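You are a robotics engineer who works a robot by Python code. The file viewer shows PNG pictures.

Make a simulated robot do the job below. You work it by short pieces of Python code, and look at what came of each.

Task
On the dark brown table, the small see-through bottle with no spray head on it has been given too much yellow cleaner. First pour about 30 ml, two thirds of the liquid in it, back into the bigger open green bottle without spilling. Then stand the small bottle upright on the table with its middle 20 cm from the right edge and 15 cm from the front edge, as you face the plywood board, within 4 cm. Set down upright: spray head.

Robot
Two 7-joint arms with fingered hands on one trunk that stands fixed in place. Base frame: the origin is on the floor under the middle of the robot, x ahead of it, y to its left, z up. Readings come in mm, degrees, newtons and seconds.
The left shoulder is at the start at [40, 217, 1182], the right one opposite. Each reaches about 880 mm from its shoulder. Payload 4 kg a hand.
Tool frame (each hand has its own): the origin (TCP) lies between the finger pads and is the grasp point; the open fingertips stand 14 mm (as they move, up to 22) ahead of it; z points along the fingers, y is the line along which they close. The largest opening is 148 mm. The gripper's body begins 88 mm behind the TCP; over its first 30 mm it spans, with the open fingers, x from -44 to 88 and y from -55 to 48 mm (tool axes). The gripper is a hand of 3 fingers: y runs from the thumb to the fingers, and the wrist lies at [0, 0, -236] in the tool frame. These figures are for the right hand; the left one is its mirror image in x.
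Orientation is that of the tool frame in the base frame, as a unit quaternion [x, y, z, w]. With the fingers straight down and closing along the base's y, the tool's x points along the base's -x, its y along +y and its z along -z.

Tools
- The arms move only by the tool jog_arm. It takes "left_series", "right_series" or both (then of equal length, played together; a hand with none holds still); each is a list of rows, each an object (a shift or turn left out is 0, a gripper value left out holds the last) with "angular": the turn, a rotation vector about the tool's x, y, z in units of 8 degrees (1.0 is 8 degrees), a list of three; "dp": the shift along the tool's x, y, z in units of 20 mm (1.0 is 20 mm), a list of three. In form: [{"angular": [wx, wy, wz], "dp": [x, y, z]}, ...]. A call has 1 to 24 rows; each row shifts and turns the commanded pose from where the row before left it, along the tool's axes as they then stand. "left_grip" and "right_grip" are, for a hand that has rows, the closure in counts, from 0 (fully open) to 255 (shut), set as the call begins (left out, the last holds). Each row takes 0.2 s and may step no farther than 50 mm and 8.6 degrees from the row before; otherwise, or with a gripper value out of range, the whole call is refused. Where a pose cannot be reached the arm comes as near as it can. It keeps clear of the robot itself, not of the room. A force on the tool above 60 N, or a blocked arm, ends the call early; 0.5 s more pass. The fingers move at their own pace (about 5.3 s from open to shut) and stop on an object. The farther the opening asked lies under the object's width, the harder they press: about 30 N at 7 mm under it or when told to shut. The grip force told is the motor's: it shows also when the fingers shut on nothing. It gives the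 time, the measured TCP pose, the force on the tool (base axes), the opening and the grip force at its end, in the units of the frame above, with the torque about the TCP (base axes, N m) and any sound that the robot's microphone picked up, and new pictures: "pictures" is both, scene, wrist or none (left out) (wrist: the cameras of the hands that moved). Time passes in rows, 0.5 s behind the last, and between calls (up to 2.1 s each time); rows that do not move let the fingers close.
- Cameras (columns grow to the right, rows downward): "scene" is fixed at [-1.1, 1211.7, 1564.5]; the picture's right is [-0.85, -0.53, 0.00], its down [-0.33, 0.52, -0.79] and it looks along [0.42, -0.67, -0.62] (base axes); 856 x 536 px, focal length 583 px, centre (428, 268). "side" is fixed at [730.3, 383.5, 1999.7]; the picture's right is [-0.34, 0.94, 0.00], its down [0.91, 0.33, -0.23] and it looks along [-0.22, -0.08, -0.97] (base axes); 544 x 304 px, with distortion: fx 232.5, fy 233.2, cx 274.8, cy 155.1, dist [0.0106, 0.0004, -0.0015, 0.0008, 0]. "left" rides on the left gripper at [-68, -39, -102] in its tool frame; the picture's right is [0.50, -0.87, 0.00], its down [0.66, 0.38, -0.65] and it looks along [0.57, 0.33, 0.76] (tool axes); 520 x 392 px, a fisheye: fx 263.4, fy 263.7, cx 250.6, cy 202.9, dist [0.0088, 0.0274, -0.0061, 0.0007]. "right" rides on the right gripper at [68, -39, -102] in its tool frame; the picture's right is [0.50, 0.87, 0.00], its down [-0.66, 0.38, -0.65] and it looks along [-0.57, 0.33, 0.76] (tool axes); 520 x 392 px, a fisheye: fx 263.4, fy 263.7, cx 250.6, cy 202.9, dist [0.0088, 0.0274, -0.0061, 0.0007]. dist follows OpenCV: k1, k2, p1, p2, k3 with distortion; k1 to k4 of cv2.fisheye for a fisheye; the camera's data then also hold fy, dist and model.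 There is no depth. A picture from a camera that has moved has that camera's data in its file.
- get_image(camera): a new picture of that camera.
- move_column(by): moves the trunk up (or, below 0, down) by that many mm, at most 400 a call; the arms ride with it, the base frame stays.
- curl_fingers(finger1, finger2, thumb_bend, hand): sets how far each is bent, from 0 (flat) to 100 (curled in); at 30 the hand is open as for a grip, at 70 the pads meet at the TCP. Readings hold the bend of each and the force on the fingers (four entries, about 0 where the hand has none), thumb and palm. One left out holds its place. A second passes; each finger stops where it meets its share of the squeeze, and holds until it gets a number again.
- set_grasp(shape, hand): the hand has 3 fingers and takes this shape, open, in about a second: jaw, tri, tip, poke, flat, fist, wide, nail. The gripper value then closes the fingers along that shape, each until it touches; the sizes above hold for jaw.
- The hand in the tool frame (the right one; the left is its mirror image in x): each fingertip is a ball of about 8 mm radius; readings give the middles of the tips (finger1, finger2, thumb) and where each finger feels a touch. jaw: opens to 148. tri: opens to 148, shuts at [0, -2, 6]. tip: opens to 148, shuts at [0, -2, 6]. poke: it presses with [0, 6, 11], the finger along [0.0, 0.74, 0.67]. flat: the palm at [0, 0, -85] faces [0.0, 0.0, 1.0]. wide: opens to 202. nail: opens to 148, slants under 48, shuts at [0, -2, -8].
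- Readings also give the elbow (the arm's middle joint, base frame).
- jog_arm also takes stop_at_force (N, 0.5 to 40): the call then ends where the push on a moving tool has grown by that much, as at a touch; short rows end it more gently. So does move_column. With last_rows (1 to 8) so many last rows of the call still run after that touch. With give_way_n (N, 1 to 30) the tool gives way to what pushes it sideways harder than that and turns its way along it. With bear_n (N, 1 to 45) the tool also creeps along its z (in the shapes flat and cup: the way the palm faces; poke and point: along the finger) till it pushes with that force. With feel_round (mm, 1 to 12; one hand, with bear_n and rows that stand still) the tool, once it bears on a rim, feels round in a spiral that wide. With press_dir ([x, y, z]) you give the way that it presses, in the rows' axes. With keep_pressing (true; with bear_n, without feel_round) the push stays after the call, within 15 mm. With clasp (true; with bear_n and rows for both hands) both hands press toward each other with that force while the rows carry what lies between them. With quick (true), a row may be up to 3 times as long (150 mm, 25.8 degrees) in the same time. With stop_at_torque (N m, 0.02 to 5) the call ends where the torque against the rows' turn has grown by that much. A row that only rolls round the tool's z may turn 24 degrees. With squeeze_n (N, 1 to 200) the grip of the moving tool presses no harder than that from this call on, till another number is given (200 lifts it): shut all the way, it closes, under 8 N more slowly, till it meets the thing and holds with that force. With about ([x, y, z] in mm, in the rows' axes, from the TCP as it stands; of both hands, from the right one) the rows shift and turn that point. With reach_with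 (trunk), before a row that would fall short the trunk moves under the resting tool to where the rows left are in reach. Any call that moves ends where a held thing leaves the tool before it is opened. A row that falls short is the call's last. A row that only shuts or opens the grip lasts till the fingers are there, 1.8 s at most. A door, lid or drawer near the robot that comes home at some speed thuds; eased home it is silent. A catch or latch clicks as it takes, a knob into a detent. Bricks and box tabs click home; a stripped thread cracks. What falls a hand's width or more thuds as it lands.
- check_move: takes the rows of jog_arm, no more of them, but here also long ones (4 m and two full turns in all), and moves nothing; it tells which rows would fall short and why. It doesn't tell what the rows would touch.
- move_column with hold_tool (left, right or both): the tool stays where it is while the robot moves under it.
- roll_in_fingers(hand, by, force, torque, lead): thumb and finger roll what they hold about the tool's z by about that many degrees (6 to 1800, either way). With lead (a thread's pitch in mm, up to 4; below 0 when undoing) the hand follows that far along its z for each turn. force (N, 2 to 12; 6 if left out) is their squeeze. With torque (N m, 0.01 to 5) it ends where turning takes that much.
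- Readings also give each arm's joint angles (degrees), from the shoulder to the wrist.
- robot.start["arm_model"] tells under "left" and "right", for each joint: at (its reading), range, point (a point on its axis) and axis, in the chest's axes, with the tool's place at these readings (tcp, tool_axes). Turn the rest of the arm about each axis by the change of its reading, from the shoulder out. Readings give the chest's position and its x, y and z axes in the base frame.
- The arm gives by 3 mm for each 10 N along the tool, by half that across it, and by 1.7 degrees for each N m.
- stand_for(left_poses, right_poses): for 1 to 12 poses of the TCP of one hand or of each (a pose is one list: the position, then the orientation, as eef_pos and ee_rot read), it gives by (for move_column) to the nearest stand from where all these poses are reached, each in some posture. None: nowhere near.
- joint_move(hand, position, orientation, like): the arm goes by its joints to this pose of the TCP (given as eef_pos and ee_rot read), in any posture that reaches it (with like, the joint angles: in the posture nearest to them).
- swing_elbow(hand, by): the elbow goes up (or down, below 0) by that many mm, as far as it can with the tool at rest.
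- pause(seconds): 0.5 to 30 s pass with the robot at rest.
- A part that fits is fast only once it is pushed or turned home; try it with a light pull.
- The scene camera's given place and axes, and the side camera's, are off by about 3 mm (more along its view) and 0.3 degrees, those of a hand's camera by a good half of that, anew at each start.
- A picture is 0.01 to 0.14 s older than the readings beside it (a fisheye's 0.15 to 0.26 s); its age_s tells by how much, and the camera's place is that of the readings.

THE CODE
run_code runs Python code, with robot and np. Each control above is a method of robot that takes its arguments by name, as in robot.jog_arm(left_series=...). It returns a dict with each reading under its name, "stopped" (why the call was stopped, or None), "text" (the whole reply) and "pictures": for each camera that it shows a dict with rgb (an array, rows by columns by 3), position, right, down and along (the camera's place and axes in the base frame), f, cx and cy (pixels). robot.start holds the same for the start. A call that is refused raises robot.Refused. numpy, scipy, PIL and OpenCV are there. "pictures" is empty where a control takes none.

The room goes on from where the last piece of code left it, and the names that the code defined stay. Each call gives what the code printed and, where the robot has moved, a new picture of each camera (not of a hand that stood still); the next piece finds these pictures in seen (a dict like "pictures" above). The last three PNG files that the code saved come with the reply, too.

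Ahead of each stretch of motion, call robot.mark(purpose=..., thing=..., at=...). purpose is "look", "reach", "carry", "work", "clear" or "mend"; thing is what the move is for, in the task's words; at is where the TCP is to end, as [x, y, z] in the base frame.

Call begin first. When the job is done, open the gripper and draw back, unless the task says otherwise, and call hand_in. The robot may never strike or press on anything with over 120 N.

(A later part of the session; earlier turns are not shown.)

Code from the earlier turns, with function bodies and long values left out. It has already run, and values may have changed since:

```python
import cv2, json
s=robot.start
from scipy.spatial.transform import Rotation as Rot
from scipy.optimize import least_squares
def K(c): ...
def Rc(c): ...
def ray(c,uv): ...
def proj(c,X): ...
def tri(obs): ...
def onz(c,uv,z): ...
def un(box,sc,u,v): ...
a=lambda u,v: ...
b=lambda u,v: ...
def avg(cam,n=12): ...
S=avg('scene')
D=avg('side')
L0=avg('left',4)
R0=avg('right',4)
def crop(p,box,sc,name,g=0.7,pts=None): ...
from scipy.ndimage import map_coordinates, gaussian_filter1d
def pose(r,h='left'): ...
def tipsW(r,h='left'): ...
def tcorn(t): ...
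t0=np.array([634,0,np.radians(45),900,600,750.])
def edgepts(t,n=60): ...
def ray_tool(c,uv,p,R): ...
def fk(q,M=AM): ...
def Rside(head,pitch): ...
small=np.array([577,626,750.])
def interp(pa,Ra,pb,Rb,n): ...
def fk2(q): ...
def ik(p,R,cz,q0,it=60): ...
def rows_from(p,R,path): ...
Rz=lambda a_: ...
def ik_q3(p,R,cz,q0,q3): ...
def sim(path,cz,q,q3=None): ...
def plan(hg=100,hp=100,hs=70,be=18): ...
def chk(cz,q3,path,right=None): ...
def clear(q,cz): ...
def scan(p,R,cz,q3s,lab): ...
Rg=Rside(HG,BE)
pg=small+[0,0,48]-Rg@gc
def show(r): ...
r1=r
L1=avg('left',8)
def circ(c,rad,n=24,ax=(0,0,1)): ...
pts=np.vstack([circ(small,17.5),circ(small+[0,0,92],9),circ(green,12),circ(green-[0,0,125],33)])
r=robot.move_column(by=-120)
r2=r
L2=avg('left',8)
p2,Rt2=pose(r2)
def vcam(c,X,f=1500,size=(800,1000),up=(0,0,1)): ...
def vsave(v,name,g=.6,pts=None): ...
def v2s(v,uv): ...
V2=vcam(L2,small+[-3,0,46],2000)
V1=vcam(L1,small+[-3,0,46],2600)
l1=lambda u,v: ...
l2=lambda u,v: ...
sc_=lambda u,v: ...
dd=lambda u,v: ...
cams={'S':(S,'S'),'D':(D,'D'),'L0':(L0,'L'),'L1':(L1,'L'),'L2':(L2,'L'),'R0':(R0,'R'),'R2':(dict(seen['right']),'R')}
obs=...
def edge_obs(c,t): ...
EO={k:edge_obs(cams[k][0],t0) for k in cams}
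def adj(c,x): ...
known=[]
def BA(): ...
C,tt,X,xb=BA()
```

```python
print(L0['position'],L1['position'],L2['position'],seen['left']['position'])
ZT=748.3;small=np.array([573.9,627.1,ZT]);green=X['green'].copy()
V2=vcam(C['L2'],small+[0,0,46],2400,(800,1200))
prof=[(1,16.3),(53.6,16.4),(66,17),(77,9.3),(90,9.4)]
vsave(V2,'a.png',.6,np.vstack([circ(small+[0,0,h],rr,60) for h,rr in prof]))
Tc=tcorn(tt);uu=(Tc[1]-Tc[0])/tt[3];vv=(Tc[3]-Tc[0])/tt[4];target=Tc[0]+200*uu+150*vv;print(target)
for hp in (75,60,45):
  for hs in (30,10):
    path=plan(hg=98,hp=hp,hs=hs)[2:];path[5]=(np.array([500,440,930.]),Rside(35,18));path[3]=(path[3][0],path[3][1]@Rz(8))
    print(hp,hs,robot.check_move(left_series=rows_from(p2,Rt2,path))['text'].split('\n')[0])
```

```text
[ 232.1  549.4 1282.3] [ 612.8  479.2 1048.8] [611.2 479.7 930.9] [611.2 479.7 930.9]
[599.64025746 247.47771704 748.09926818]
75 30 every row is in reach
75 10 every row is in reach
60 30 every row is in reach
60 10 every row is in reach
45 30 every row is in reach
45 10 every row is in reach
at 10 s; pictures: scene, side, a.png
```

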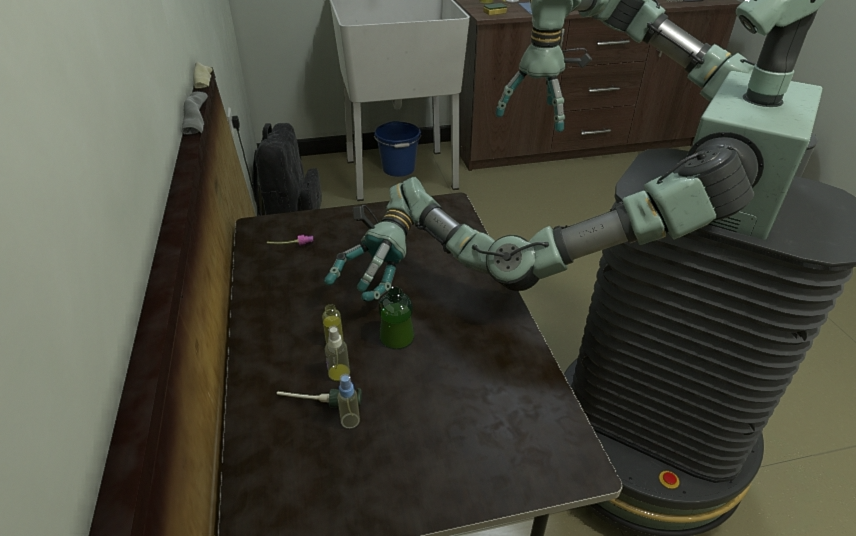

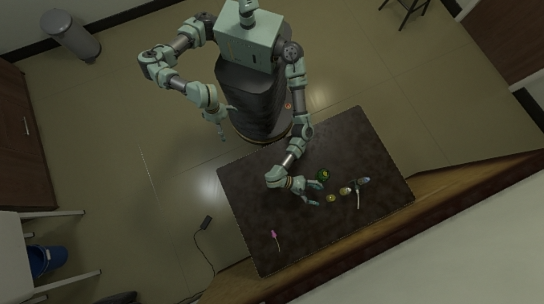

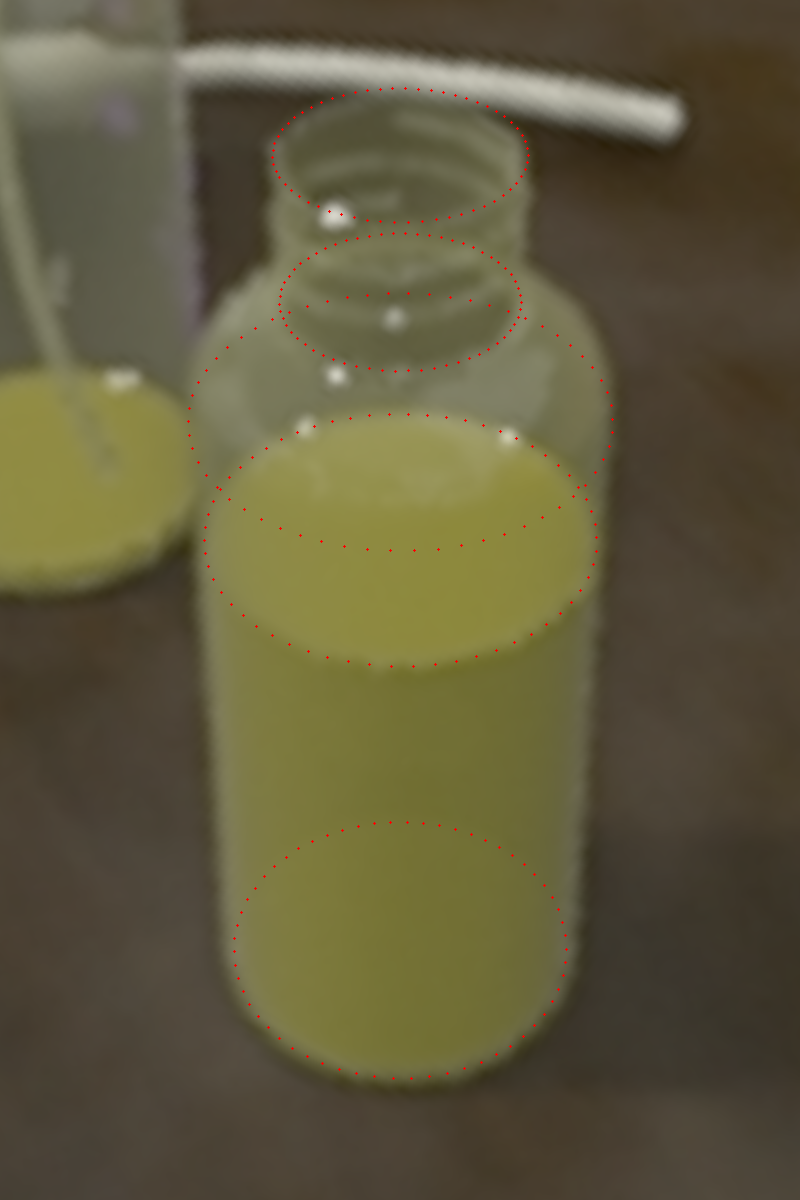

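```python
CAM=np.array([-67.7,-39.1,-102.])
def best(r,L):
    p,R=pose(r);return (p+L['position']-R@CAM)/2,R
ease=lambda t:t*t*(3-2*t)
pc,Rcur=best(r2,L2)
gc=np.array([0,-17.5,4.5]);pg=small+[0,0,47.5]-Rg@gc;print(pc,pg,Rg.T@(pg-pc))
d=Rg.T@(pg-pc);n=12;path=[]
for k,(_,R) in enumerate(interp(pc,Rcur,pg,Rg,n),1):
    t=k/n;path.append((pc+Rg@(d*[ease(min(1,t*1.15)),ease(max(0,(t-.55)/.45)),ease(min(1,t*1.08))]),R))
robot.mark(purpose='reach',thing='small see-through bottle',at=pg.round().tolist())
r=robot.jog_arm(left_series=rows_from(pc,Rcur,path),squeeze_n=8);show(r)
r3=r;L3=avg('left',8);S3=avg('scene',8);p3,Rt3=best(r3,L3);print(p3)
XL=xb[12:18];L3a=adj(L3,XL)
crop(L3a,(170,30,420,280),5,'a.png',.6,proj(L3a,np.vstack([circ(small+[0,0,h],rr,60) for h,rr in prof]+[p3+np.array(r['left_fingertips'])@Rt3.T])))
crop(S3,(290,230,440,390),7,'b.png',.6,proj(C['S'],tipsW(r)))
```

```text
[562.0090482  549.14668776 835.51439116] [557.16593548 620.42636668 797.19057647] [14.42755617 -5.12423407 79.61501735]
stopped: None
clock: 13.2
left_eef_pos: [558.3, 618.9, 795.1]
left_ee_rot: [0.611, -0.532, -0.443, -0.385]
left_force: [0.5, 0.0, -0.1]
left_torque: [0.02, 0.0, -0.01]
left_gripper_width: 66.6
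left_gripper_force: 0.1
left_shape: fingers
left_bend: [64.0, 64.0, 39.0]
left_finger forces: [0.0, 0.1, 0.0, 0.0, 0.0, 0.1]
left_fingertips: [[-16.9, 9.2, 5.7], [17.9, 9.1, 5.4], [0.5, -69.9, 6.1]]
left_joint angles: [50.8, 30.9, -31.8, 52.9, 106.4, 126.3, -44.4]
left_elbow: [305.5, 391.2, 877.1]
left joints allow a turn about the tool's z of: [150.0, -210.0]
trunk travel left (down, up): [-233.0, 273.0]
chest position: [4.8, 1.3, 1061.3]
chest axes: [[1.0, 0.0, -0.0049], [0.0, 1.0, -0.0016], [0.0049, 0.0016, 1.0]]
[558.25588488 618.94076496 795.46029052]
at 13 s; pictures: scene, left, side, a.png, b.png
```

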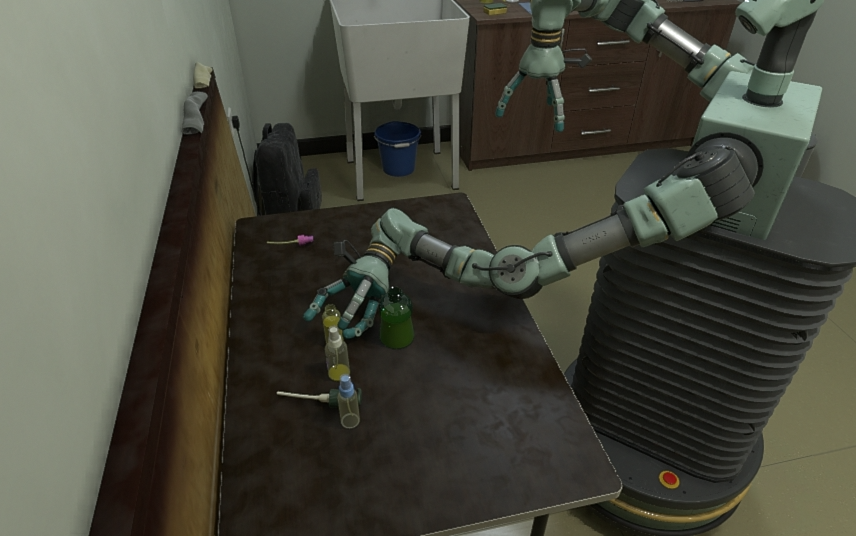

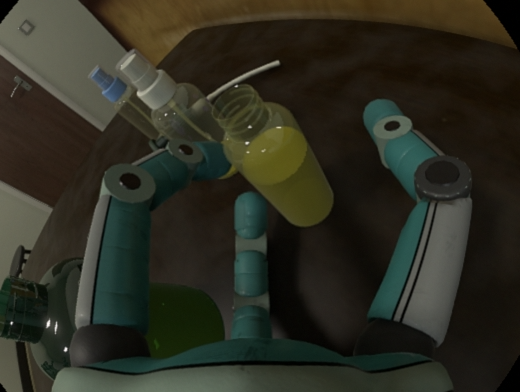

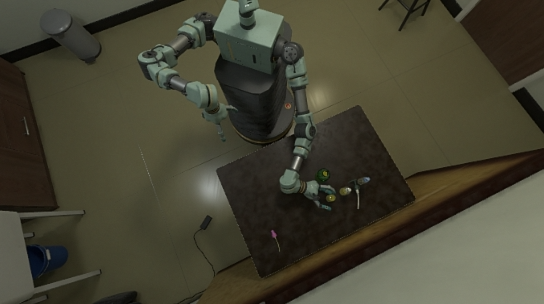

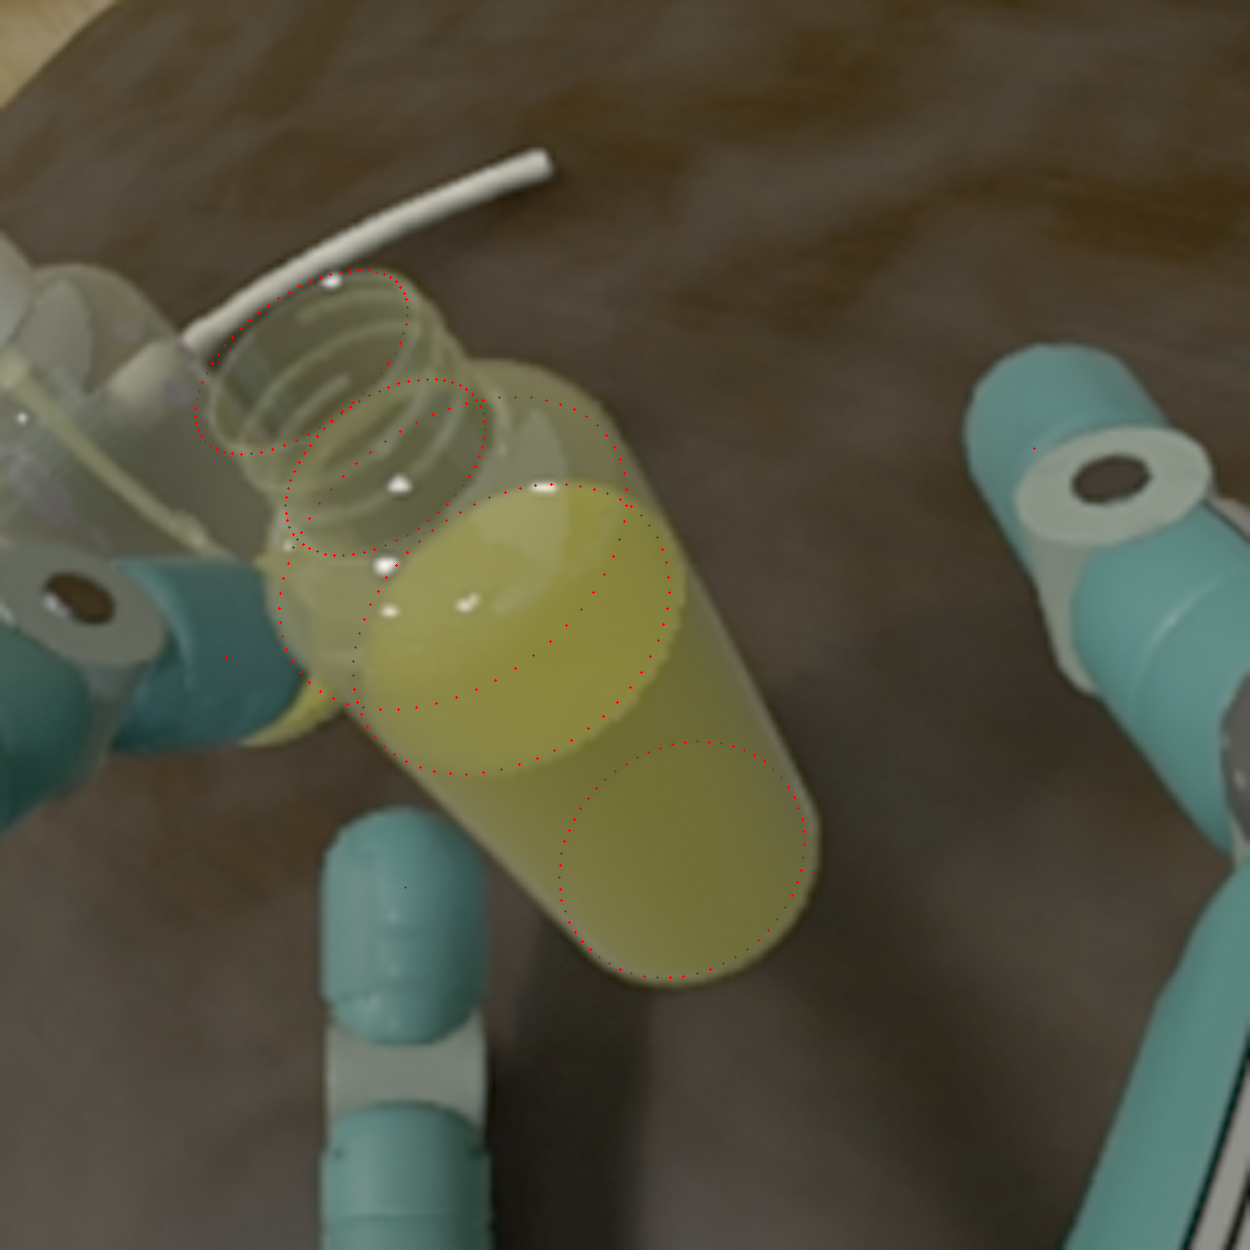

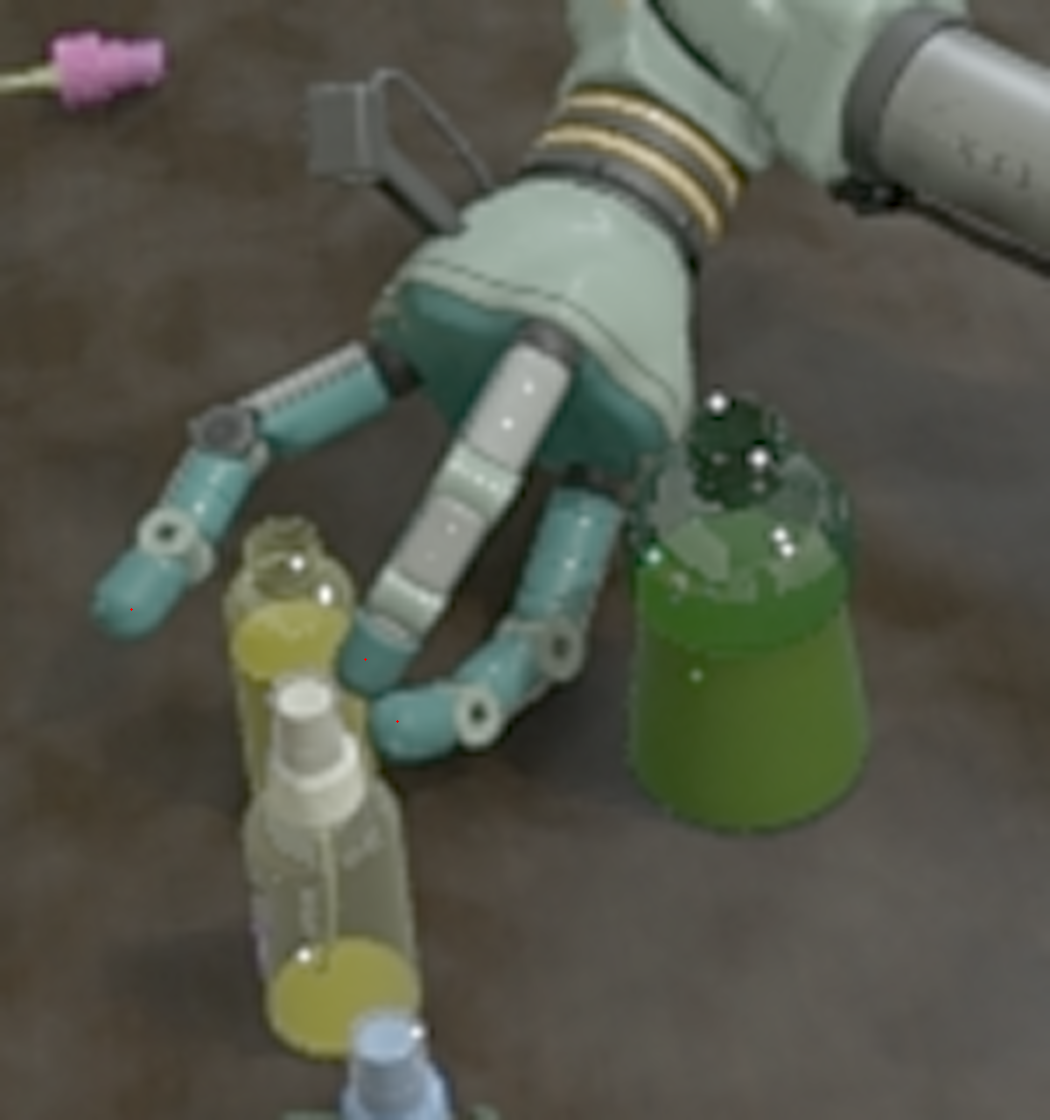

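```python
l3=lambda u,v:un((170,30),5,u,v)
cams['L3']=(L3,'L');EO['L3']=edge_obs(L3,tt)
obs['tube']['L3']=l3(546,163);obs['mouth']['L3']=l3(304,361);obs['liq']['L3']=l3(517,618);obs['bot']['L3']=l3(685,853)
C,tt,X,xb=BA();XL=xb[12:18]
for n_ in ('mouth','liq','bot'):print(n_,(Rt3.T@(X[n_]-p3)).round(1))
robot.mark(purpose='reach',thing='small see-through bottle',at=p3.round().tolist())
r=robot.curl_fingers(thumb_bend=62,hand='left');show(r)
```

```text
49.95419035946351 [[ 1.61  0.25 -0.28 -0.17  0.21 -0.13]
 [-0.15  1.43  4.95 -0.1  -0.08  0.13]
 [ 0.7   1.62 -1.2  -0.24  0.09  0.25]
 [ 0.35  0.19  0.52 -0.28 -0.07 -0.04]] [634.4   0.    0.8 899.2 599.7 748.3] 44.89756705754251 [2.2 2.1 0.  2.8 2.  2.2]
tube [575.4 782.9 752.8] [1.3 1.8 2.2] {'L1': [-0.1, -0.0], 'L2': [0.3, -0.1], 'S': [0.5, 0.1], 'D': [0.1, 0.3], 'L3': [0.0, -0.2]}
white [515.1 685.9 859.7] [1.3 1.5 1.9] {'L1': [0.3, 0.0], 'L2': [-0.3, 0.0], 'S': [-0.0, 0.0], 'D': [-0.0, 0.2]}
blue [431.9 758.2 856.6] [1.4 1.5 2. ] {'L1': [0.2, 0.2], 'L2': [-0.3, -0.3], 'S': [-0.0, 0.1], 'D': [-0.2, 0.0]}
spout [460.9 698.  753.2] [2.  2.5 3. ] {'L1': [-0.1, 0.1], 'L2': [-0.0, 0.0], 'D': [0.0, 0.3]}
liq [574.3 627.2 801.5] [1.3 1.6 2.1] {'L1': [0.5, 0.0], 'L2': [0.5, 0.0], 'S': [-0.1, 0.1], 'L3': [-0.6, 0.0]}
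mouth [573.8 626.8 838.1] [1.2 1.6 2. ] {'L1': [-0.3, 0.4], 'L2': [-0.1, 0.1], 'S': [0.1, 0.0], 'L3': [0.2, -0.2]}
bot [574.4 626.3 750.3] [1.4 2.4 3.7] {'L1': [-0.1, -0.3], 'L2': [0.2, -0.1], 'L3': [-0.1, 0.2]}
wliq [515.3 685.5 751.6] [1.3 1.5 2.2] {'L1': [-0.5, -0.2], 'L2': [0.2, 0.2], 'S': [0.0, -0.1], 'D': [0.0, 0.4]}
green [478.7 551.6 864.9] [1.4 1.4 2. ] {'L1': [0.2, -0.1], 'S': [0.2, -0.1], 'D': [0.3, -0.0]}
mouth [-42.3 -16.5  -8. ]
liq [ -7.6 -17.    3.8]
bot [ 41.3 -17.1  18.8]
stopped: None
clock: 14.5
left_eef_pos: [558.5, 618.7, 795.0]
left_ee_rot: [0.61, -0.532, -0.442, -0.386]
left_force: [0.3, 0.7, 0.2]
left_mean force: [0.1, -0.09, -0.03]
left_torque: [0.02, 0.0, 0.01]
left_gripper_width: 34.9
left_gripper_force: 0.5
left_shape: fingers
left_bend: [64.0, 64.0, 56.0]
left_finger forces: [0.4, 0.3, 0.0, 0.0, 0.9, 0.0]
left_fingertips: [[-17.8, 10.4, 5.2], [17.6, 9.8, 6.3], [-0.3, -37.3, 7.7]]
left_touch: [[-16.9, 1.7, 4.6], [16.5, 3.6, 10.1], [0.5, -30.4, 7.6]]
left_joint angles: [50.8, 30.8, -31.8, 52.9, 106.4, 126.3, -44.4]
left_elbow: [305.5, 391.2, 877.1]
trunk travel left (down, up): [-233.0, 273.0]
chest position: [4.8, 1.2, 1061.3]
chest axes: [[1.0, 0.0, -0.0049], [0.0, 1.0, -0.0015], [0.0049, 0.0015, 1.0]]
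at 14 s; pictures: scene, left, side
```

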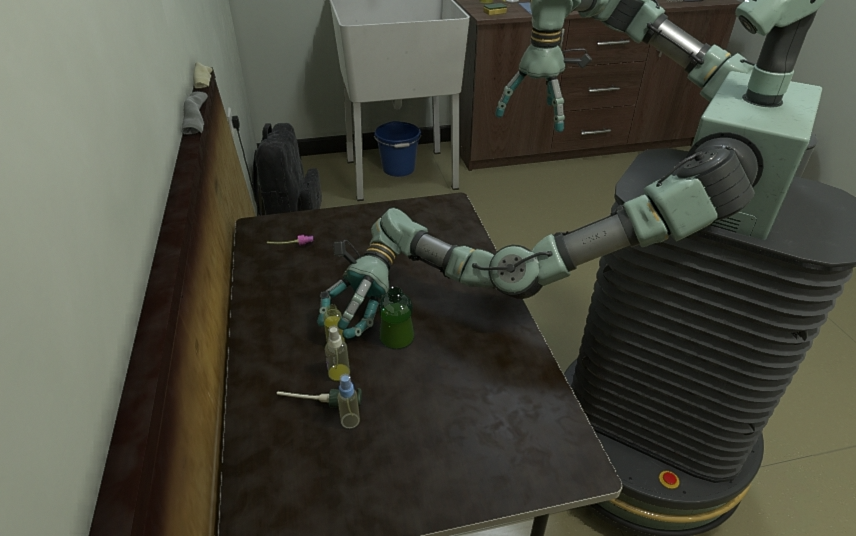

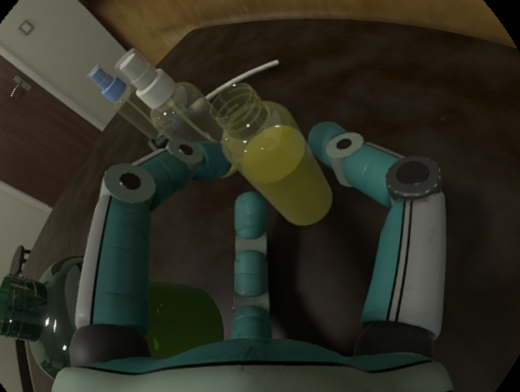

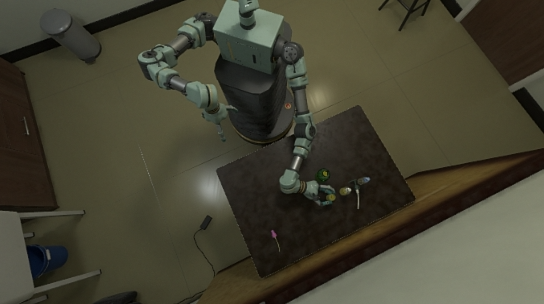

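```python
r=robot.pause(seconds=1.0);show(r)
```

```text
stopped: None
clock: 15.5
left_eef_pos: [558.4, 618.6, 795.1]
left_ee_rot: [0.611, -0.532, -0.443, -0.385]
left_force: [0.4, -0.9, 1.0]
left_mean force: [0.28, 0.05, 0.29]
left_torque: [-0.01, 0.0, 0.01]
left_gripper_width: 32.3
left_gripper_force: 5.3
left_shape: fingers
left_bend: [64.0, 64.0, 58.0]
left_finger forces: [2.7, 2.8, 0.0, 0.0, 5.3, 0.0]
left_fingertips: [[-16.7, 9.3, 6.3], [16.3, 9.2, 6.0], [0.1, -34.5, 8.3]]
left_touch: [[-17.2, 3.1, 4.8], [16.0, 3.8, 8.3], [-0.2, -28.9, 7.6]]
left_joint angles: [50.8, 30.8, -31.8, 52.9, 106.4, 126.3, -44.4]
left_elbow: [305.5, 391.2, 877.1]
trunk travel left (down, up): [-233.0, 273.0]
chest position: [4.7, 1.2, 1061.3]
chest axes: [[1.0, 0.0, -0.0048], [0.0, 1.0, -0.0015], [0.0048, 0.0015, 1.0]]
at 15 s; pictures: scene, side
```

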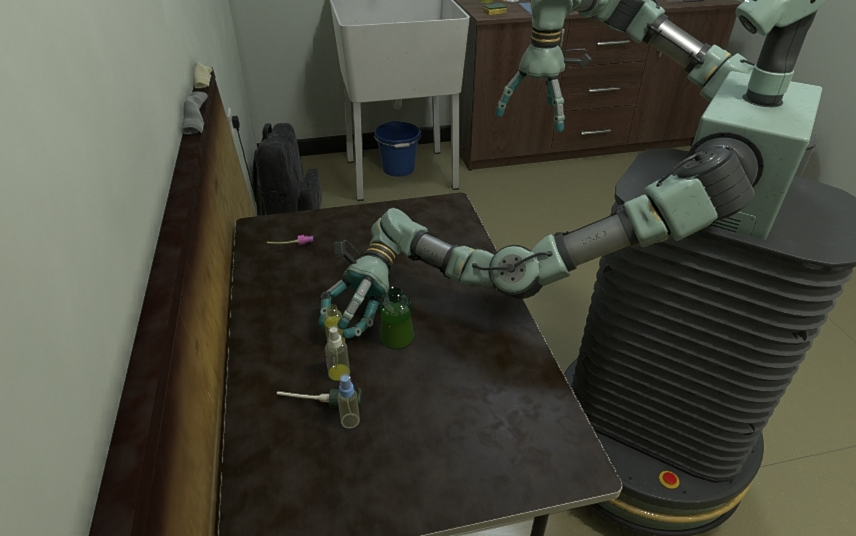

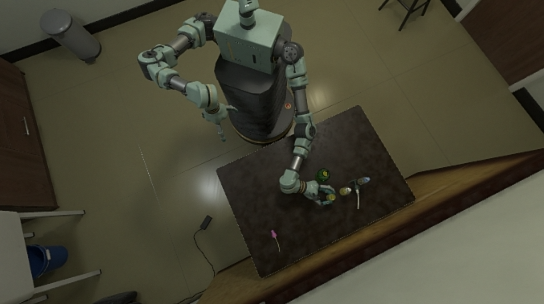

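```python
r4=r;L4=avg('left',8);p4,Rt4=best(r4,L4)
# hand camera in the tool frame
RCT=np.mean([pose(rr)[1].T@Rc(LL) for rr,LL in ((s,L0),(r1,L1),(r2,L2),(r3,L3))],0)
def toolcam(L):
    c=dict(L);c['position']=CAM.copy();c['right'],c['down'],c['along']=RCT.T;return adj(c,XL)
axT=Rt4.T@[0,0,1.];mT=np.array([-42.3,-15.0,-8.])
T4=toolcam(L4);V4=vcam(T4,mT-40*axT,1400,(800,1100),up=axT)
PR=np.array([(0,16.3),(1.5,17.3),(67.5,17.3),(70.5,16.7),(73.5,15),(76,12.3),(78,9.4),(90,9.4)])
def outline(m,ax,camp,PR=PR,H=90):
    hs=np.linspace(0,H,61);rs=np.interp(hs,PR[:,0],PR[:,1]);dr=np.gradient(rs,hs);out=[]
    for h,rr,k in zip(hs,rs,dr):
        c=m+(h-H)*ax;w=camp-c;wa=w@ax;e1=w-wa*ax;d=np.linalg.norm(e1);e1/=d;e2=np.cross(ax,e1);cs=(rr+k*wa)/d
        if abs(cs)<1:
            for sg in(1,-1):out.append(c+rr*(cs*e1+sg*np.sqrt(1-cs*cs)*e2))
    return np.vstack([out,circ(m,PR[-1,1],40,ax),circ(m-H*ax,PR[0,1],40,ax)])
vsave(V4,'a.png',.6,outline(mT,axT,T4['position']))
def grid(rn=8.6,dh=0):
    g=np.mgrid[-17:17:.5,-17:17:.5,1:90:.5].reshape(3,-1).T+.25
    rr=np.interp(g[:,2],[0,67.5+dh,70.3+dh,73+dh,75.4+dh,77.6+dh,90],[16.5,16.5,15.9,14.3,11.8,rn,rn]);return g[np.hypot(g[:,0],g[:,1])<rr]
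for rn,dh in((8.6,0),(8,0),(9.2,0),(8.6,3)):
    g=grid(rn,dh);print(rn,dh,(g[:,2]<53.5).sum()*.125/1000,[(t,round(float(((g[:,2]-90)*np.cos(np.radians(t))-(g[:,0]-rn)*np.sin(np.radians(t))<0).sum()*.125/1000),1)) for t in (55,60,65,70,74,78,82,84,86,87,88,90,92)])
```

```text
8.6 0 45.0975 [(55, 60.8), (60, 58.7), (65, 55.7), (70, 51.1), (74, 45.5), (78, 37.4), (82, 28.5), (84, 24.0), (86, 19.6), (87, 17.5), (88, 15.4), (90, 11.6), (92, 7.8)]
8 0 45.0975 [(55, 61.1), (60, 59.1), (65, 56.3), (70, 52.0), (74, 46.7), (78, 38.8), (82, 29.9), (84, 25.4), (86, 21.0), (87, 18.8), (88, 16.7), (90, 12.7), (92, 9.0)]
9.2 0 45.0975 [(55, 60.6), (60, 58.3), (65, 55.1), (70, 50.3), (74, 44.3), (78, 36.0), (82, 27.0), (84, 22.6), (86, 18.2), (87, 16.1), (88, 14.1), (90, 10.6), (92, 6.7)]
8.6 3 45.0975 [(55, 61.9), (60, 59.6), (65, 56.5), (70, 51.9), (74, 46.2), (78, 38.0), (82, 29.1), (84, 24.6), (86, 20.1), (87, 18.0), (88, 15.9), (90, 12.1), (92, 8.3)]
at 15 s; pictures: a.png
```

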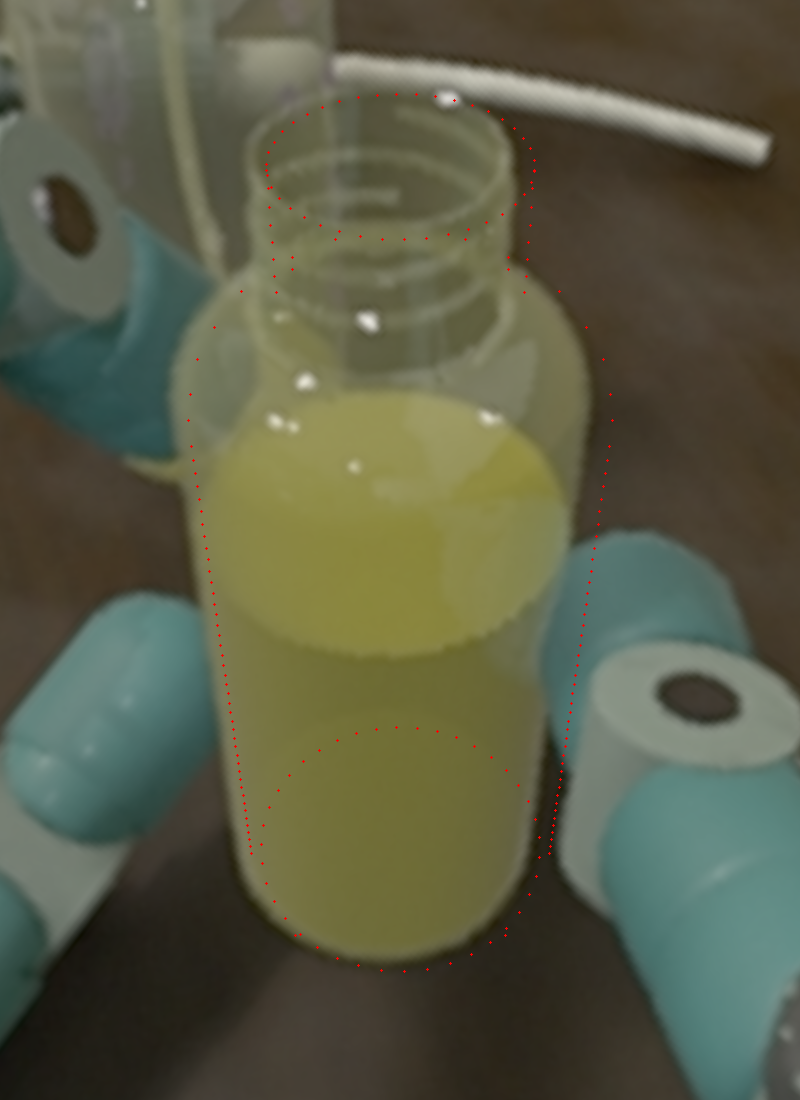

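```python
from scipy.optimize import brentq
from scipy.interpolate import PchipInterpolator
mT=np.array([-42.5,-13.6,-8.0]);Z=np.array([0,0,1.])
def tilt(R): return np.degrees(np.arccos((R@axT)[2]))
def Rpour(hp,ga,th): return Rside(hp,ga)@Rz(brentq(lambda ro:tilt(Rside(hp,ga)@Rz(ro))-th,1,140))
def lipoff(R):
    a_=R@axT;dn=-(Z-a_[2]*a_);dn/=np.linalg.norm(dn);return R@mT+9.0*dn
def fingerpts(ang,chain):
    e=np.array([np.cos(np.radians(ang)),np.sin(np.radians(ang)),0]);Q=[e*r_+Z*z_ for r_,z_ in chain]
    return np.vstack([np.linspace(A,B,6) for A,B in zip(Q[:-1],Q[1:])])
fch=[(38,-88),(49,-42),(36,-13),(19,6)]
HP=np.vstack([fingerpts(30,fch),fingerpts(150,fch),fingerpts(-90,[(38,-88),(57,-45),(48,-13),(35,8)]),circ([0,0,-95],42),circ([0,0,-125],36),circ([0,0,-200],40),circ([0,0,-270],40),circ(CAM*[1.1,1.1,1.08],12)])
def bottlepts(): return np.vstack([circ(mT+(h-90)*axT,np.interp(h,PR[:,0],PR[:,1]),24,axT) for h in (0,2,15,30,45,60,67,70,73,76,78,82,86,90)])
def d_rev(Q,xy,pr):
    hs=np.linspace(pr[0][0],pr[-1][0],120);rs=np.interp(hs,[a_[0] for a_ in pr],[a_[1] for a_ in pr]);rr=np.hypot(*(Q[:,:2]-xy[:2]).T)
    return np.hypot(np.maximum(0,rr[:,None]-rs),Q[:,2:3]-hs).min()
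GP=[(748,34),(825,33),(838,26),(847,14),(865,13.5)];WP=[(748,21),(825,21),(826,13),(862,11)]
def clr(p,R):
    H=p+HP@R.T;B=p+bottlepts()@R.T
    return np.round([d_rev(H,green,GP)-11,d_rev(B,green,GP),d_rev(H,X['white'],WP)-11,d_rev(B,X['white'],WP)]).astype(int)
HPo,GA=65,24
Rp=Rpour(HPo,GA,58);dirh=Rp@axT*[1,1,0];dirh/=np.linalg.norm(dirh)
pp=green+[0,0,26]-6*dirh-lipoff(Rp);rho=brentq(lambda ro:tilt(Rside(HPo,GA)@Rz(ro))-58,1,140);print(pp,rho,dirh)
n=24;path=[]
for k in range(1,n+1):
    t=k/n;sx=ease(np.clip((t-.27)/.66,0,1));sr=ease(np.clip((t-.4)/.6,0,1))
    z=PchipInterpolator([-.01,0,.45,.62,1,1.01],[p4[2],p4[2],930,932,pp[2],pp[2]])(t)
    Rk=Rside(98+(HPo-98)*sx,18+(GA-18)*sx)@Rz(rho*sr)
    path.append((np.r_[p4[:2]+(pp-p4)[:2]*sx,z],Rk))
q=np.array(r4['left_joint angles'])
rows=rows_from(p4,Rt4,path)
for (p,R),w in zip(path,rows):
    q,e,J=ik(p,R,1061,q);print(p.round(),round(tilt(R)),clr(p,R),q.round(),clear(q,1061),round(20*np.linalg.norm(w['dp'])),round(8*np.linalg.norm(w['angular']),1))
kax=np.cross(Z,dirh);ext=[]
for th,h in ((66,14),(72,9),(80,8),(92,7)):
    R=Rot.from_rotvec(kax*np.radians(th-58)).as_matrix()@Rp;p=green+[0,0,h]-3*dirh-lipoff(R);ext.append((p,R));q,e,J=ik(p,R,1061,q);print(th,p.round(),clr(p,R),q.round(),(p+R@CAM).round())
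print(robot.check_move(left_series=rows_from(p4,Rt4,path[1::2]+ext))['text'])
```

```text
[431.56833998 579.87621991 888.39984175] 62.378209018241904 [ 0.8469004  -0.53175156  0.        ]
[558. 619. 799.] 0 [14 67 34 44] [ 52.  30. -32.  50. 107. 124. -43.] [116 121 309] 3 0.2
[558. 619. 807.] 0 [17 67 34 44] [ 52.  30. -32.  51. 106. 126. -45.] [117 130 310] 9 0.0
[558. 619. 820.] 0 [19 68 35 44] [ 52.  31. -32.  53. 105. 128. -48.] [118 138 311] 13 0.0
[558. 619. 836.] 0 [19 68 41 44] [ 53.  32. -32.  55. 104. 131. -51.] [120 143 312] 16 0.0
[558. 619. 854.] 0 [20 68 45 44] [ 54.  33. -32.  57. 102. 134. -55.] [122 150 313] 18 0.0
[558. 619. 873.] 0 [26 68 50 44] [ 55.  33. -32.  59. 100. 136. -59.] [124 156 314] 18 0.0
[558. 618. 890.] 0 [34 71 55 48] [ 57.  34. -32.  61.  99. 139. -63.] [126 163 314] 18 0.1
[555. 618. 906.] 0 [37 74 59 52] [ 57.  35. -32.  64.  97. 142. -68.] [128 166 318] 16 0.8
[550. 616. 919.] 0 [37 76 64 52] [ 56.  37. -32.  69.  95. 145. -73.] [130 167 320] 14 1.4
[542. 614. 927.] 1 [35 74 69 53] [ 55.  39. -31.  75.  93. 149. -78.] [132 164 315] 11 2.0
[533. 611. 930.] 2 [32 65 71 53] [ 52.  40. -30.  81.  91. 152. -84.] [134 158 311] 10 3.2
[523. 608. 931.] 5 [31 55 74 53] [ 49.  42. -28.  87.  91. 155. -91.] [136 152 308] 11 4.7
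[512. 604. 932.] 9 [34 43 78 55] [ 46.  44. -26.  94.  90. 157. -99.] [138 147 307] 12 5.9
[500. 601. 932.] 13 [38 33 83 59] [  43.   47.  -24.  100.   91.  160. -107.] [140 143 308] 12 6.9
[488. 597. 932.] 19 [44 26 87 66] [  40.   49.  -22.  105.   92.  162. -115.] [143 141 310] 13 7.6
[476. 593. 930.] 25 [44 21 90 74] [  37.   52.  -21.  111.   95.  163. -122.] [147 143 305] 12 7.9
[465. 590. 926.] 31 [31 21 94 82] [  34.   55.  -21.  115.  100.  162. -125.] [151 148 303] 12 8.0
[455. 587. 920.] 37 [21 25 98 90] [  30.   58.  -20.  119.  106.  159. -126.] [155 152 303] 12 7.8
[446. 584. 913.] 42 [ 11  26 103  97] [  27.   60.  -18.  122.  112.  155. -127.] [158 155 305] 11 7.3
[439. 582. 906.] 47 [  4  24 108 101] [  23.   61.  -16.  124.  117.  151. -128.] [160 157 307] 10 6.5
[434. 581. 899.] 52 [  6  20 108 104] [  20.   62.  -15.  126.  120.  148. -129.] [161 158 309] 8 5.4
[432. 580. 894.] 55 [ 10  15 108 105] [  18.   63.  -15.  126.  122.  146. -129.] [162 159 310] 6 4.0
[432. 580. 890.] 57 [ 11  11 106 104] [  18.   63.  -16.  126.  123.  145. -130.] [162 159 311] 4 2.4
[432. 580. 888.] 58 [ 10  10 106 104] [  18.   63.  -16.  126.  123.  145. -131.] [163 159 311] 1 0.9
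66 [434. 578. 883.] [  5   3 104 102] [  24.   64.  -26.  124.  116.  152. -140.] [469. 457. 909.]
72 [435. 578. 883.] [  7   2 103 103] [  29.   65.  -32.  123.  110.  159. -148.] [471. 456. 899.]
80 [436. 577. 889.] [ 12   4 104 105] [  25.   57.  -23.  121.   95.  164. -172.] [474. 454. 891.]
92 [440. 575. 897.] [ 19   6 107 107] [  34.   63.  -39.  117.   99.  164. -172.] [476. 453. 879.]
left hand would fall short: row 16 (row 16: joint 6, 7 at its end (1 is at the shoulder); short by 11.0 mm and 12.0 degrees; another posture of the arm reaches the last pose; with reach_with the robot looks for a place from which the rows are in reach)
left fingertips at the last pose, as now bent (base frame): [[460.0, 580.0, 903.0], [428.0, 588.0, 908.0], [436.0, 576.0, 863.0]]
at 15 s; pictures: scene, side
```

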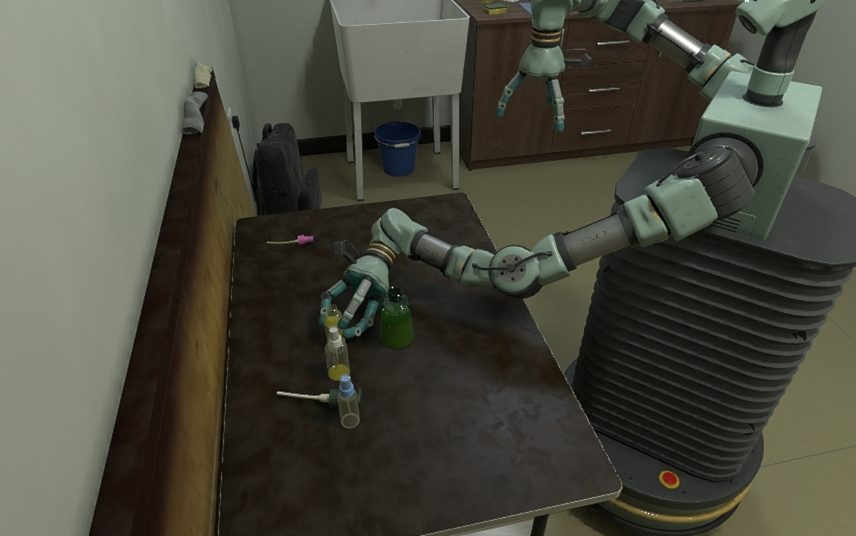

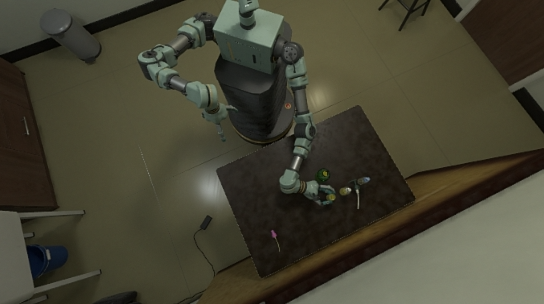

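```python
HPo,GA,TH0=48,22,58
Rp=Rpour(HPo,GA,TH0);dirh=Rp@axT*[1,1,0];dirh/=np.linalg.norm(dirh)
pp=green+[0,0,36]-8*dirh-lipoff(Rp);rho=brentq(lambda ro:tilt(Rside(HPo,GA)@Rz(ro))-TH0,1,140);print(pp,rho,dirh)
n=24;path=[]
for k in range(1,n+1):
    t=k/n;sx=ease(np.clip((t-.28)/.64,0,1));sh=ease(np.clip((t-.27)/.6,0,1));u_=np.clip((t-.3)/.7,0,1);sr=.6*ease(u_)+.4*u_**1.5
    z=PchipInterpolator([-.01,0,.42,.68,1,1.01],[p4[2],p4[2],932,934,pp[2],pp[2]])(t)
    Rk=Rside(98+(HPo-98)*sh,18+(GA-18)*sr)@Rz(rho*sr)
    path.append((np.r_[p4[:2]+(pp-p4)[:2]*sx,z],Rk))
q=np.array(r4['left_joint angles'])
rows=rows_from(p4,Rt4,path)
for (p,R),w in zip(path,rows):
    q,e,J=ik(p,R,1061,q);print(p.round(),round(tilt(R)),clr(p,R),q.round(),clear(q,1061),round(20*np.linalg.norm(w['dp'])),round(8*np.linalg.norm(w['angular']),1))
kax=np.cross(Z,dirh);ext=[]
for th,h in ((66,18),(72,11),(80,9),(96,7)):
    R=Rot.from_rotvec(kax*np.radians(th-TH0)).as_matrix()@Rp;p=green+[0,0,h]-3*dirh-lipoff(R);ext.append((p,R));q,e,J=ik(p,R,1061,q);print(th,p.round(),clr(p,R),q.round(),(p+R@CAM).round())
print(robot.check_move(left_series=rows_from(p4,Rt4,path[1::2]+ext+[(pp,Rp),(np.array([490,480,935.]),Rside(30,18))]+plan(hs=10)[-2:]))['text'])
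```

```text
[440.94489266 594.29721635 898.3436875 ] 62.08457206745572 [ 0.63916548 -0.76906924  0.        ]
[558. 619. 799.] 0 [14 67 34 44] [ 52.  30. -32.  50. 107. 125. -43.] [116 122 309] 4 0.2
[558. 619. 809.] 0 [17 68 34 44] [ 52.  31. -32.  52. 106. 126. -45.] [117 132 310] 10 0.0
[558. 619. 824.] 0 [19 68 36 44] [ 53.  31. -32.  54. 105. 129. -49.] [119 139 311] 15 0.0
[558. 619. 842.] 0 [20 68 44 44] [ 54.  32. -32.  56. 103. 132. -53.] [121 145 313] 18 0.0
[558. 619. 862.] 0 [21 68 46 44] [ 55.  33. -32.  58. 101. 135. -57.] [123 152 314] 20 0.0
[558. 619. 882.] 0 [30 69 54 45] [ 56.  34. -33.  60.  99. 138. -61.] [125 160 314] 20 0.0
[558. 619. 901.] 0 [40 75 57 53] [ 57.  34. -32.  62.  98. 140. -65.] [127 167 314] 19 0.2
[556. 618. 916.] 0 [41 80 63 53] [ 57.  36. -32.  66.  96. 142. -70.] [129 170 318] 16 1.6
[551. 617. 927.] 2 [41 80 68 54] [ 56.  38. -32.  71.  96. 144. -76.] [132 168 319] 12 3.3
[545. 616. 932.] 4 [39 75 70 54] [ 53.  40. -31.  78.  97. 146. -81.] [134 163 315] 8 4.8
[536. 614. 933.] 7 [35 67 70 52] [ 50.  43. -30.  86.  99. 146. -86.] [138 157 313] 9 5.9
[526. 612. 933.] 11 [36 57 71 51] [ 47.  47. -29.  93. 104. 146. -90.] [142 154 314] 10 6.8
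[516. 610. 933.] 14 [39 48 73 51] [ 43.  51. -28. 101. 110. 144. -92.] [147 155 320] 11 7.5
[504. 607. 934.] 19 [45 40 76 53] [ 39.  55. -26. 107. 117. 141. -94.] [153 159 322] 12 7.9
[493. 605. 934.] 23 [54 35 81 57] [ 34.  59. -23. 113. 125. 136. -94.] [158 165 324] 12 8.1
[482. 603. 934.] 28 [44 33 86 62] [ 28.  64. -19. 118. 134. 130. -93.] [164 175 330] 11 8.0
[471. 601. 933.] 32 [36 35 92 68] [ 21.  68. -14. 122. 142. 123. -92.] [169 188 338] 11 7.7
[461. 599. 930.] 37 [30 37 95 73] [ 13.  72.  -9. 125. 149. 117. -90.] [175 205 347] 10 7.1
[453. 597. 924.] 41 [22 37 98 78] [  3.  76.  -4. 127. 154. 110. -88.] [180 225 355] 10 6.4
[447. 596. 917.] 45 [15 35 99 82] [ -6.  79.   2. 128. 157. 106. -86.] [185 242 361] 9 5.4
[443. 595. 910.] 49 [12 31 99 85] [-12.  80.   5. 129. 157. 104. -87.] [187 246 364] 8 4.4
[441. 594. 904.] 53 [12 26 98 85] [-14.  81.   5. 129. 157. 103. -89.] [188 241 364] 6 3.7
[441. 594. 900.] 56 [12 22 97 83] [-14.  82.   4. 129. 158. 102. -90.] [189 238 365] 4 3.2
[441. 594. 898.] 58 [14 19 96 83] [-14.  83.   3. 129. 158. 102. -91.] [190 237 365] 2 2.6
66 [444. 590. 887.] [ 7  5 94 81] [   5.   80.  -18.  128.  150.  109. -102.] [441. 464. 910.]
72 [445. 590. 885.] [ 7  4 94 81] [  10.   78.  -22.  127.  145.  114. -111.] [442. 462. 898.]
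80 [446. 588. 890.] [11  4 94 85] [  15.   75.  -26.  127.  139.  120. -124.] [444. 460. 889.]
96 [450. 584. 900.] [20  6 97 89] [  24.   72.  -35.  125.  125.  131. -147.] [445. 458. 872.]
every row is in reach
left fingertips at the last pose, as now bent (base frame): [[597.0, 275.0, 814.0], [587.0, 273.0, 782.0], [601.0, 231.0, 797.0]]
at 15 s; pictures: scene, side
```

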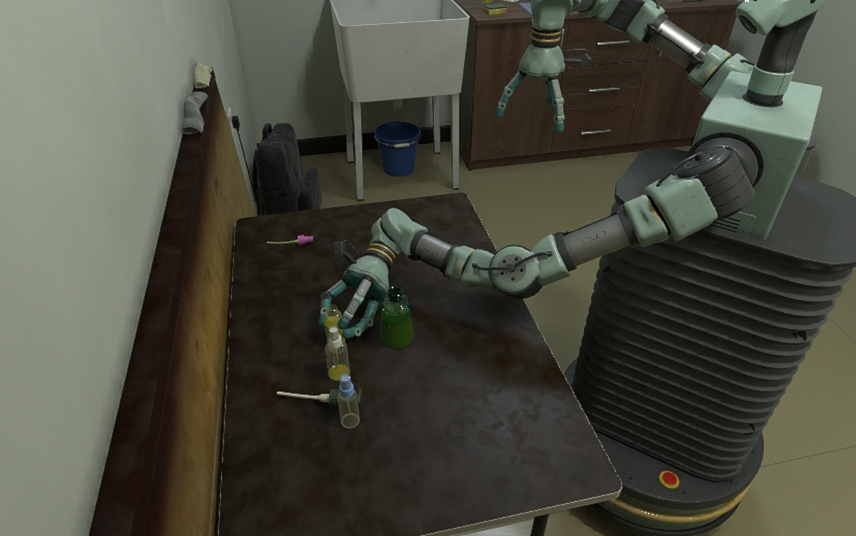

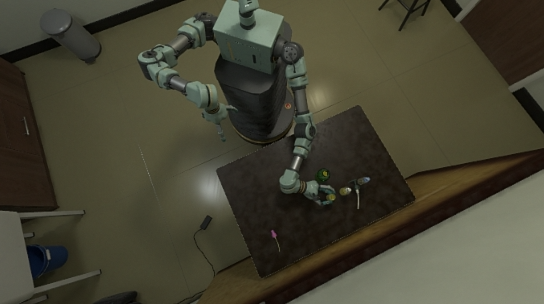

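```python
robot.mark(purpose='carry',thing='small see-through bottle',at=pp.round().tolist())
r=robot.jog_arm(left_series=rows[:10]);show(r)
r5=r;L5=avg('left',8);S5=avg('scene',8);p5,Rt5=best(r5,L5);print(p5,path[9][0])
T5=toolcam(L5);V5=vcam(T5,mT-40*axT,1400,(800,1100),up=axT);vsave(V5,'a.png',.6,outline(mT,axT,T5['position']))
G5=vcam(adj(L5,XL),green-[0,0,20],1600,(800,800));vsave(G5,'b.png',.55,circ(green,12.5,40))
```

```text
stopped: None
clock: 17.9
left_eef_pos: [544.8, 616.8, 934.2]
left_ee_rot: [-0.551, 0.593, 0.431, 0.399]
left_force: [0.2, -0.1, 0.1]
left_torque: [-0.02, 0.0, -0.01]
left_gripper_width: 32.4
left_gripper_force: 5.0
left_shape: fingers
left_bend: [64.0, 64.0, 58.0]
left_finger forces: [2.7, 2.4, 0.0, 0.0, 5.2, 0.0]
left_fingertips: [[-16.7, 9.3, 6.3], [16.9, 8.5, 6.3], [0.1, -34.5, 8.3]]
left_touch: [[-15.4, 2.6, 5.1], [16.3, 3.6, 8.8], [0.3, -30.9, 8.5]]
left_joint angles: [52.3, 39.4, -27.4, 80.1, 94.2, 145.2, -83.4]
left_elbow: [284.7, 436.6, 906.4]
left joints allow a turn about the tool's z of: [90.0, -250.0]
trunk travel left (down, up): [-233.0, 273.0]
chest position: [4.5, 1.8, 1063.1]
chest axes: [[1.0, -0.0001, -0.0045], [0.0001, 1.0, -0.0019], [0.0045, 0.0019, 1.0]]
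[544.69041923 616.7278079  934.03661464] [544.58062711 615.74052166 931.92846227]
at 18 s; pictures: scene, left, side, a.png, b.png
```

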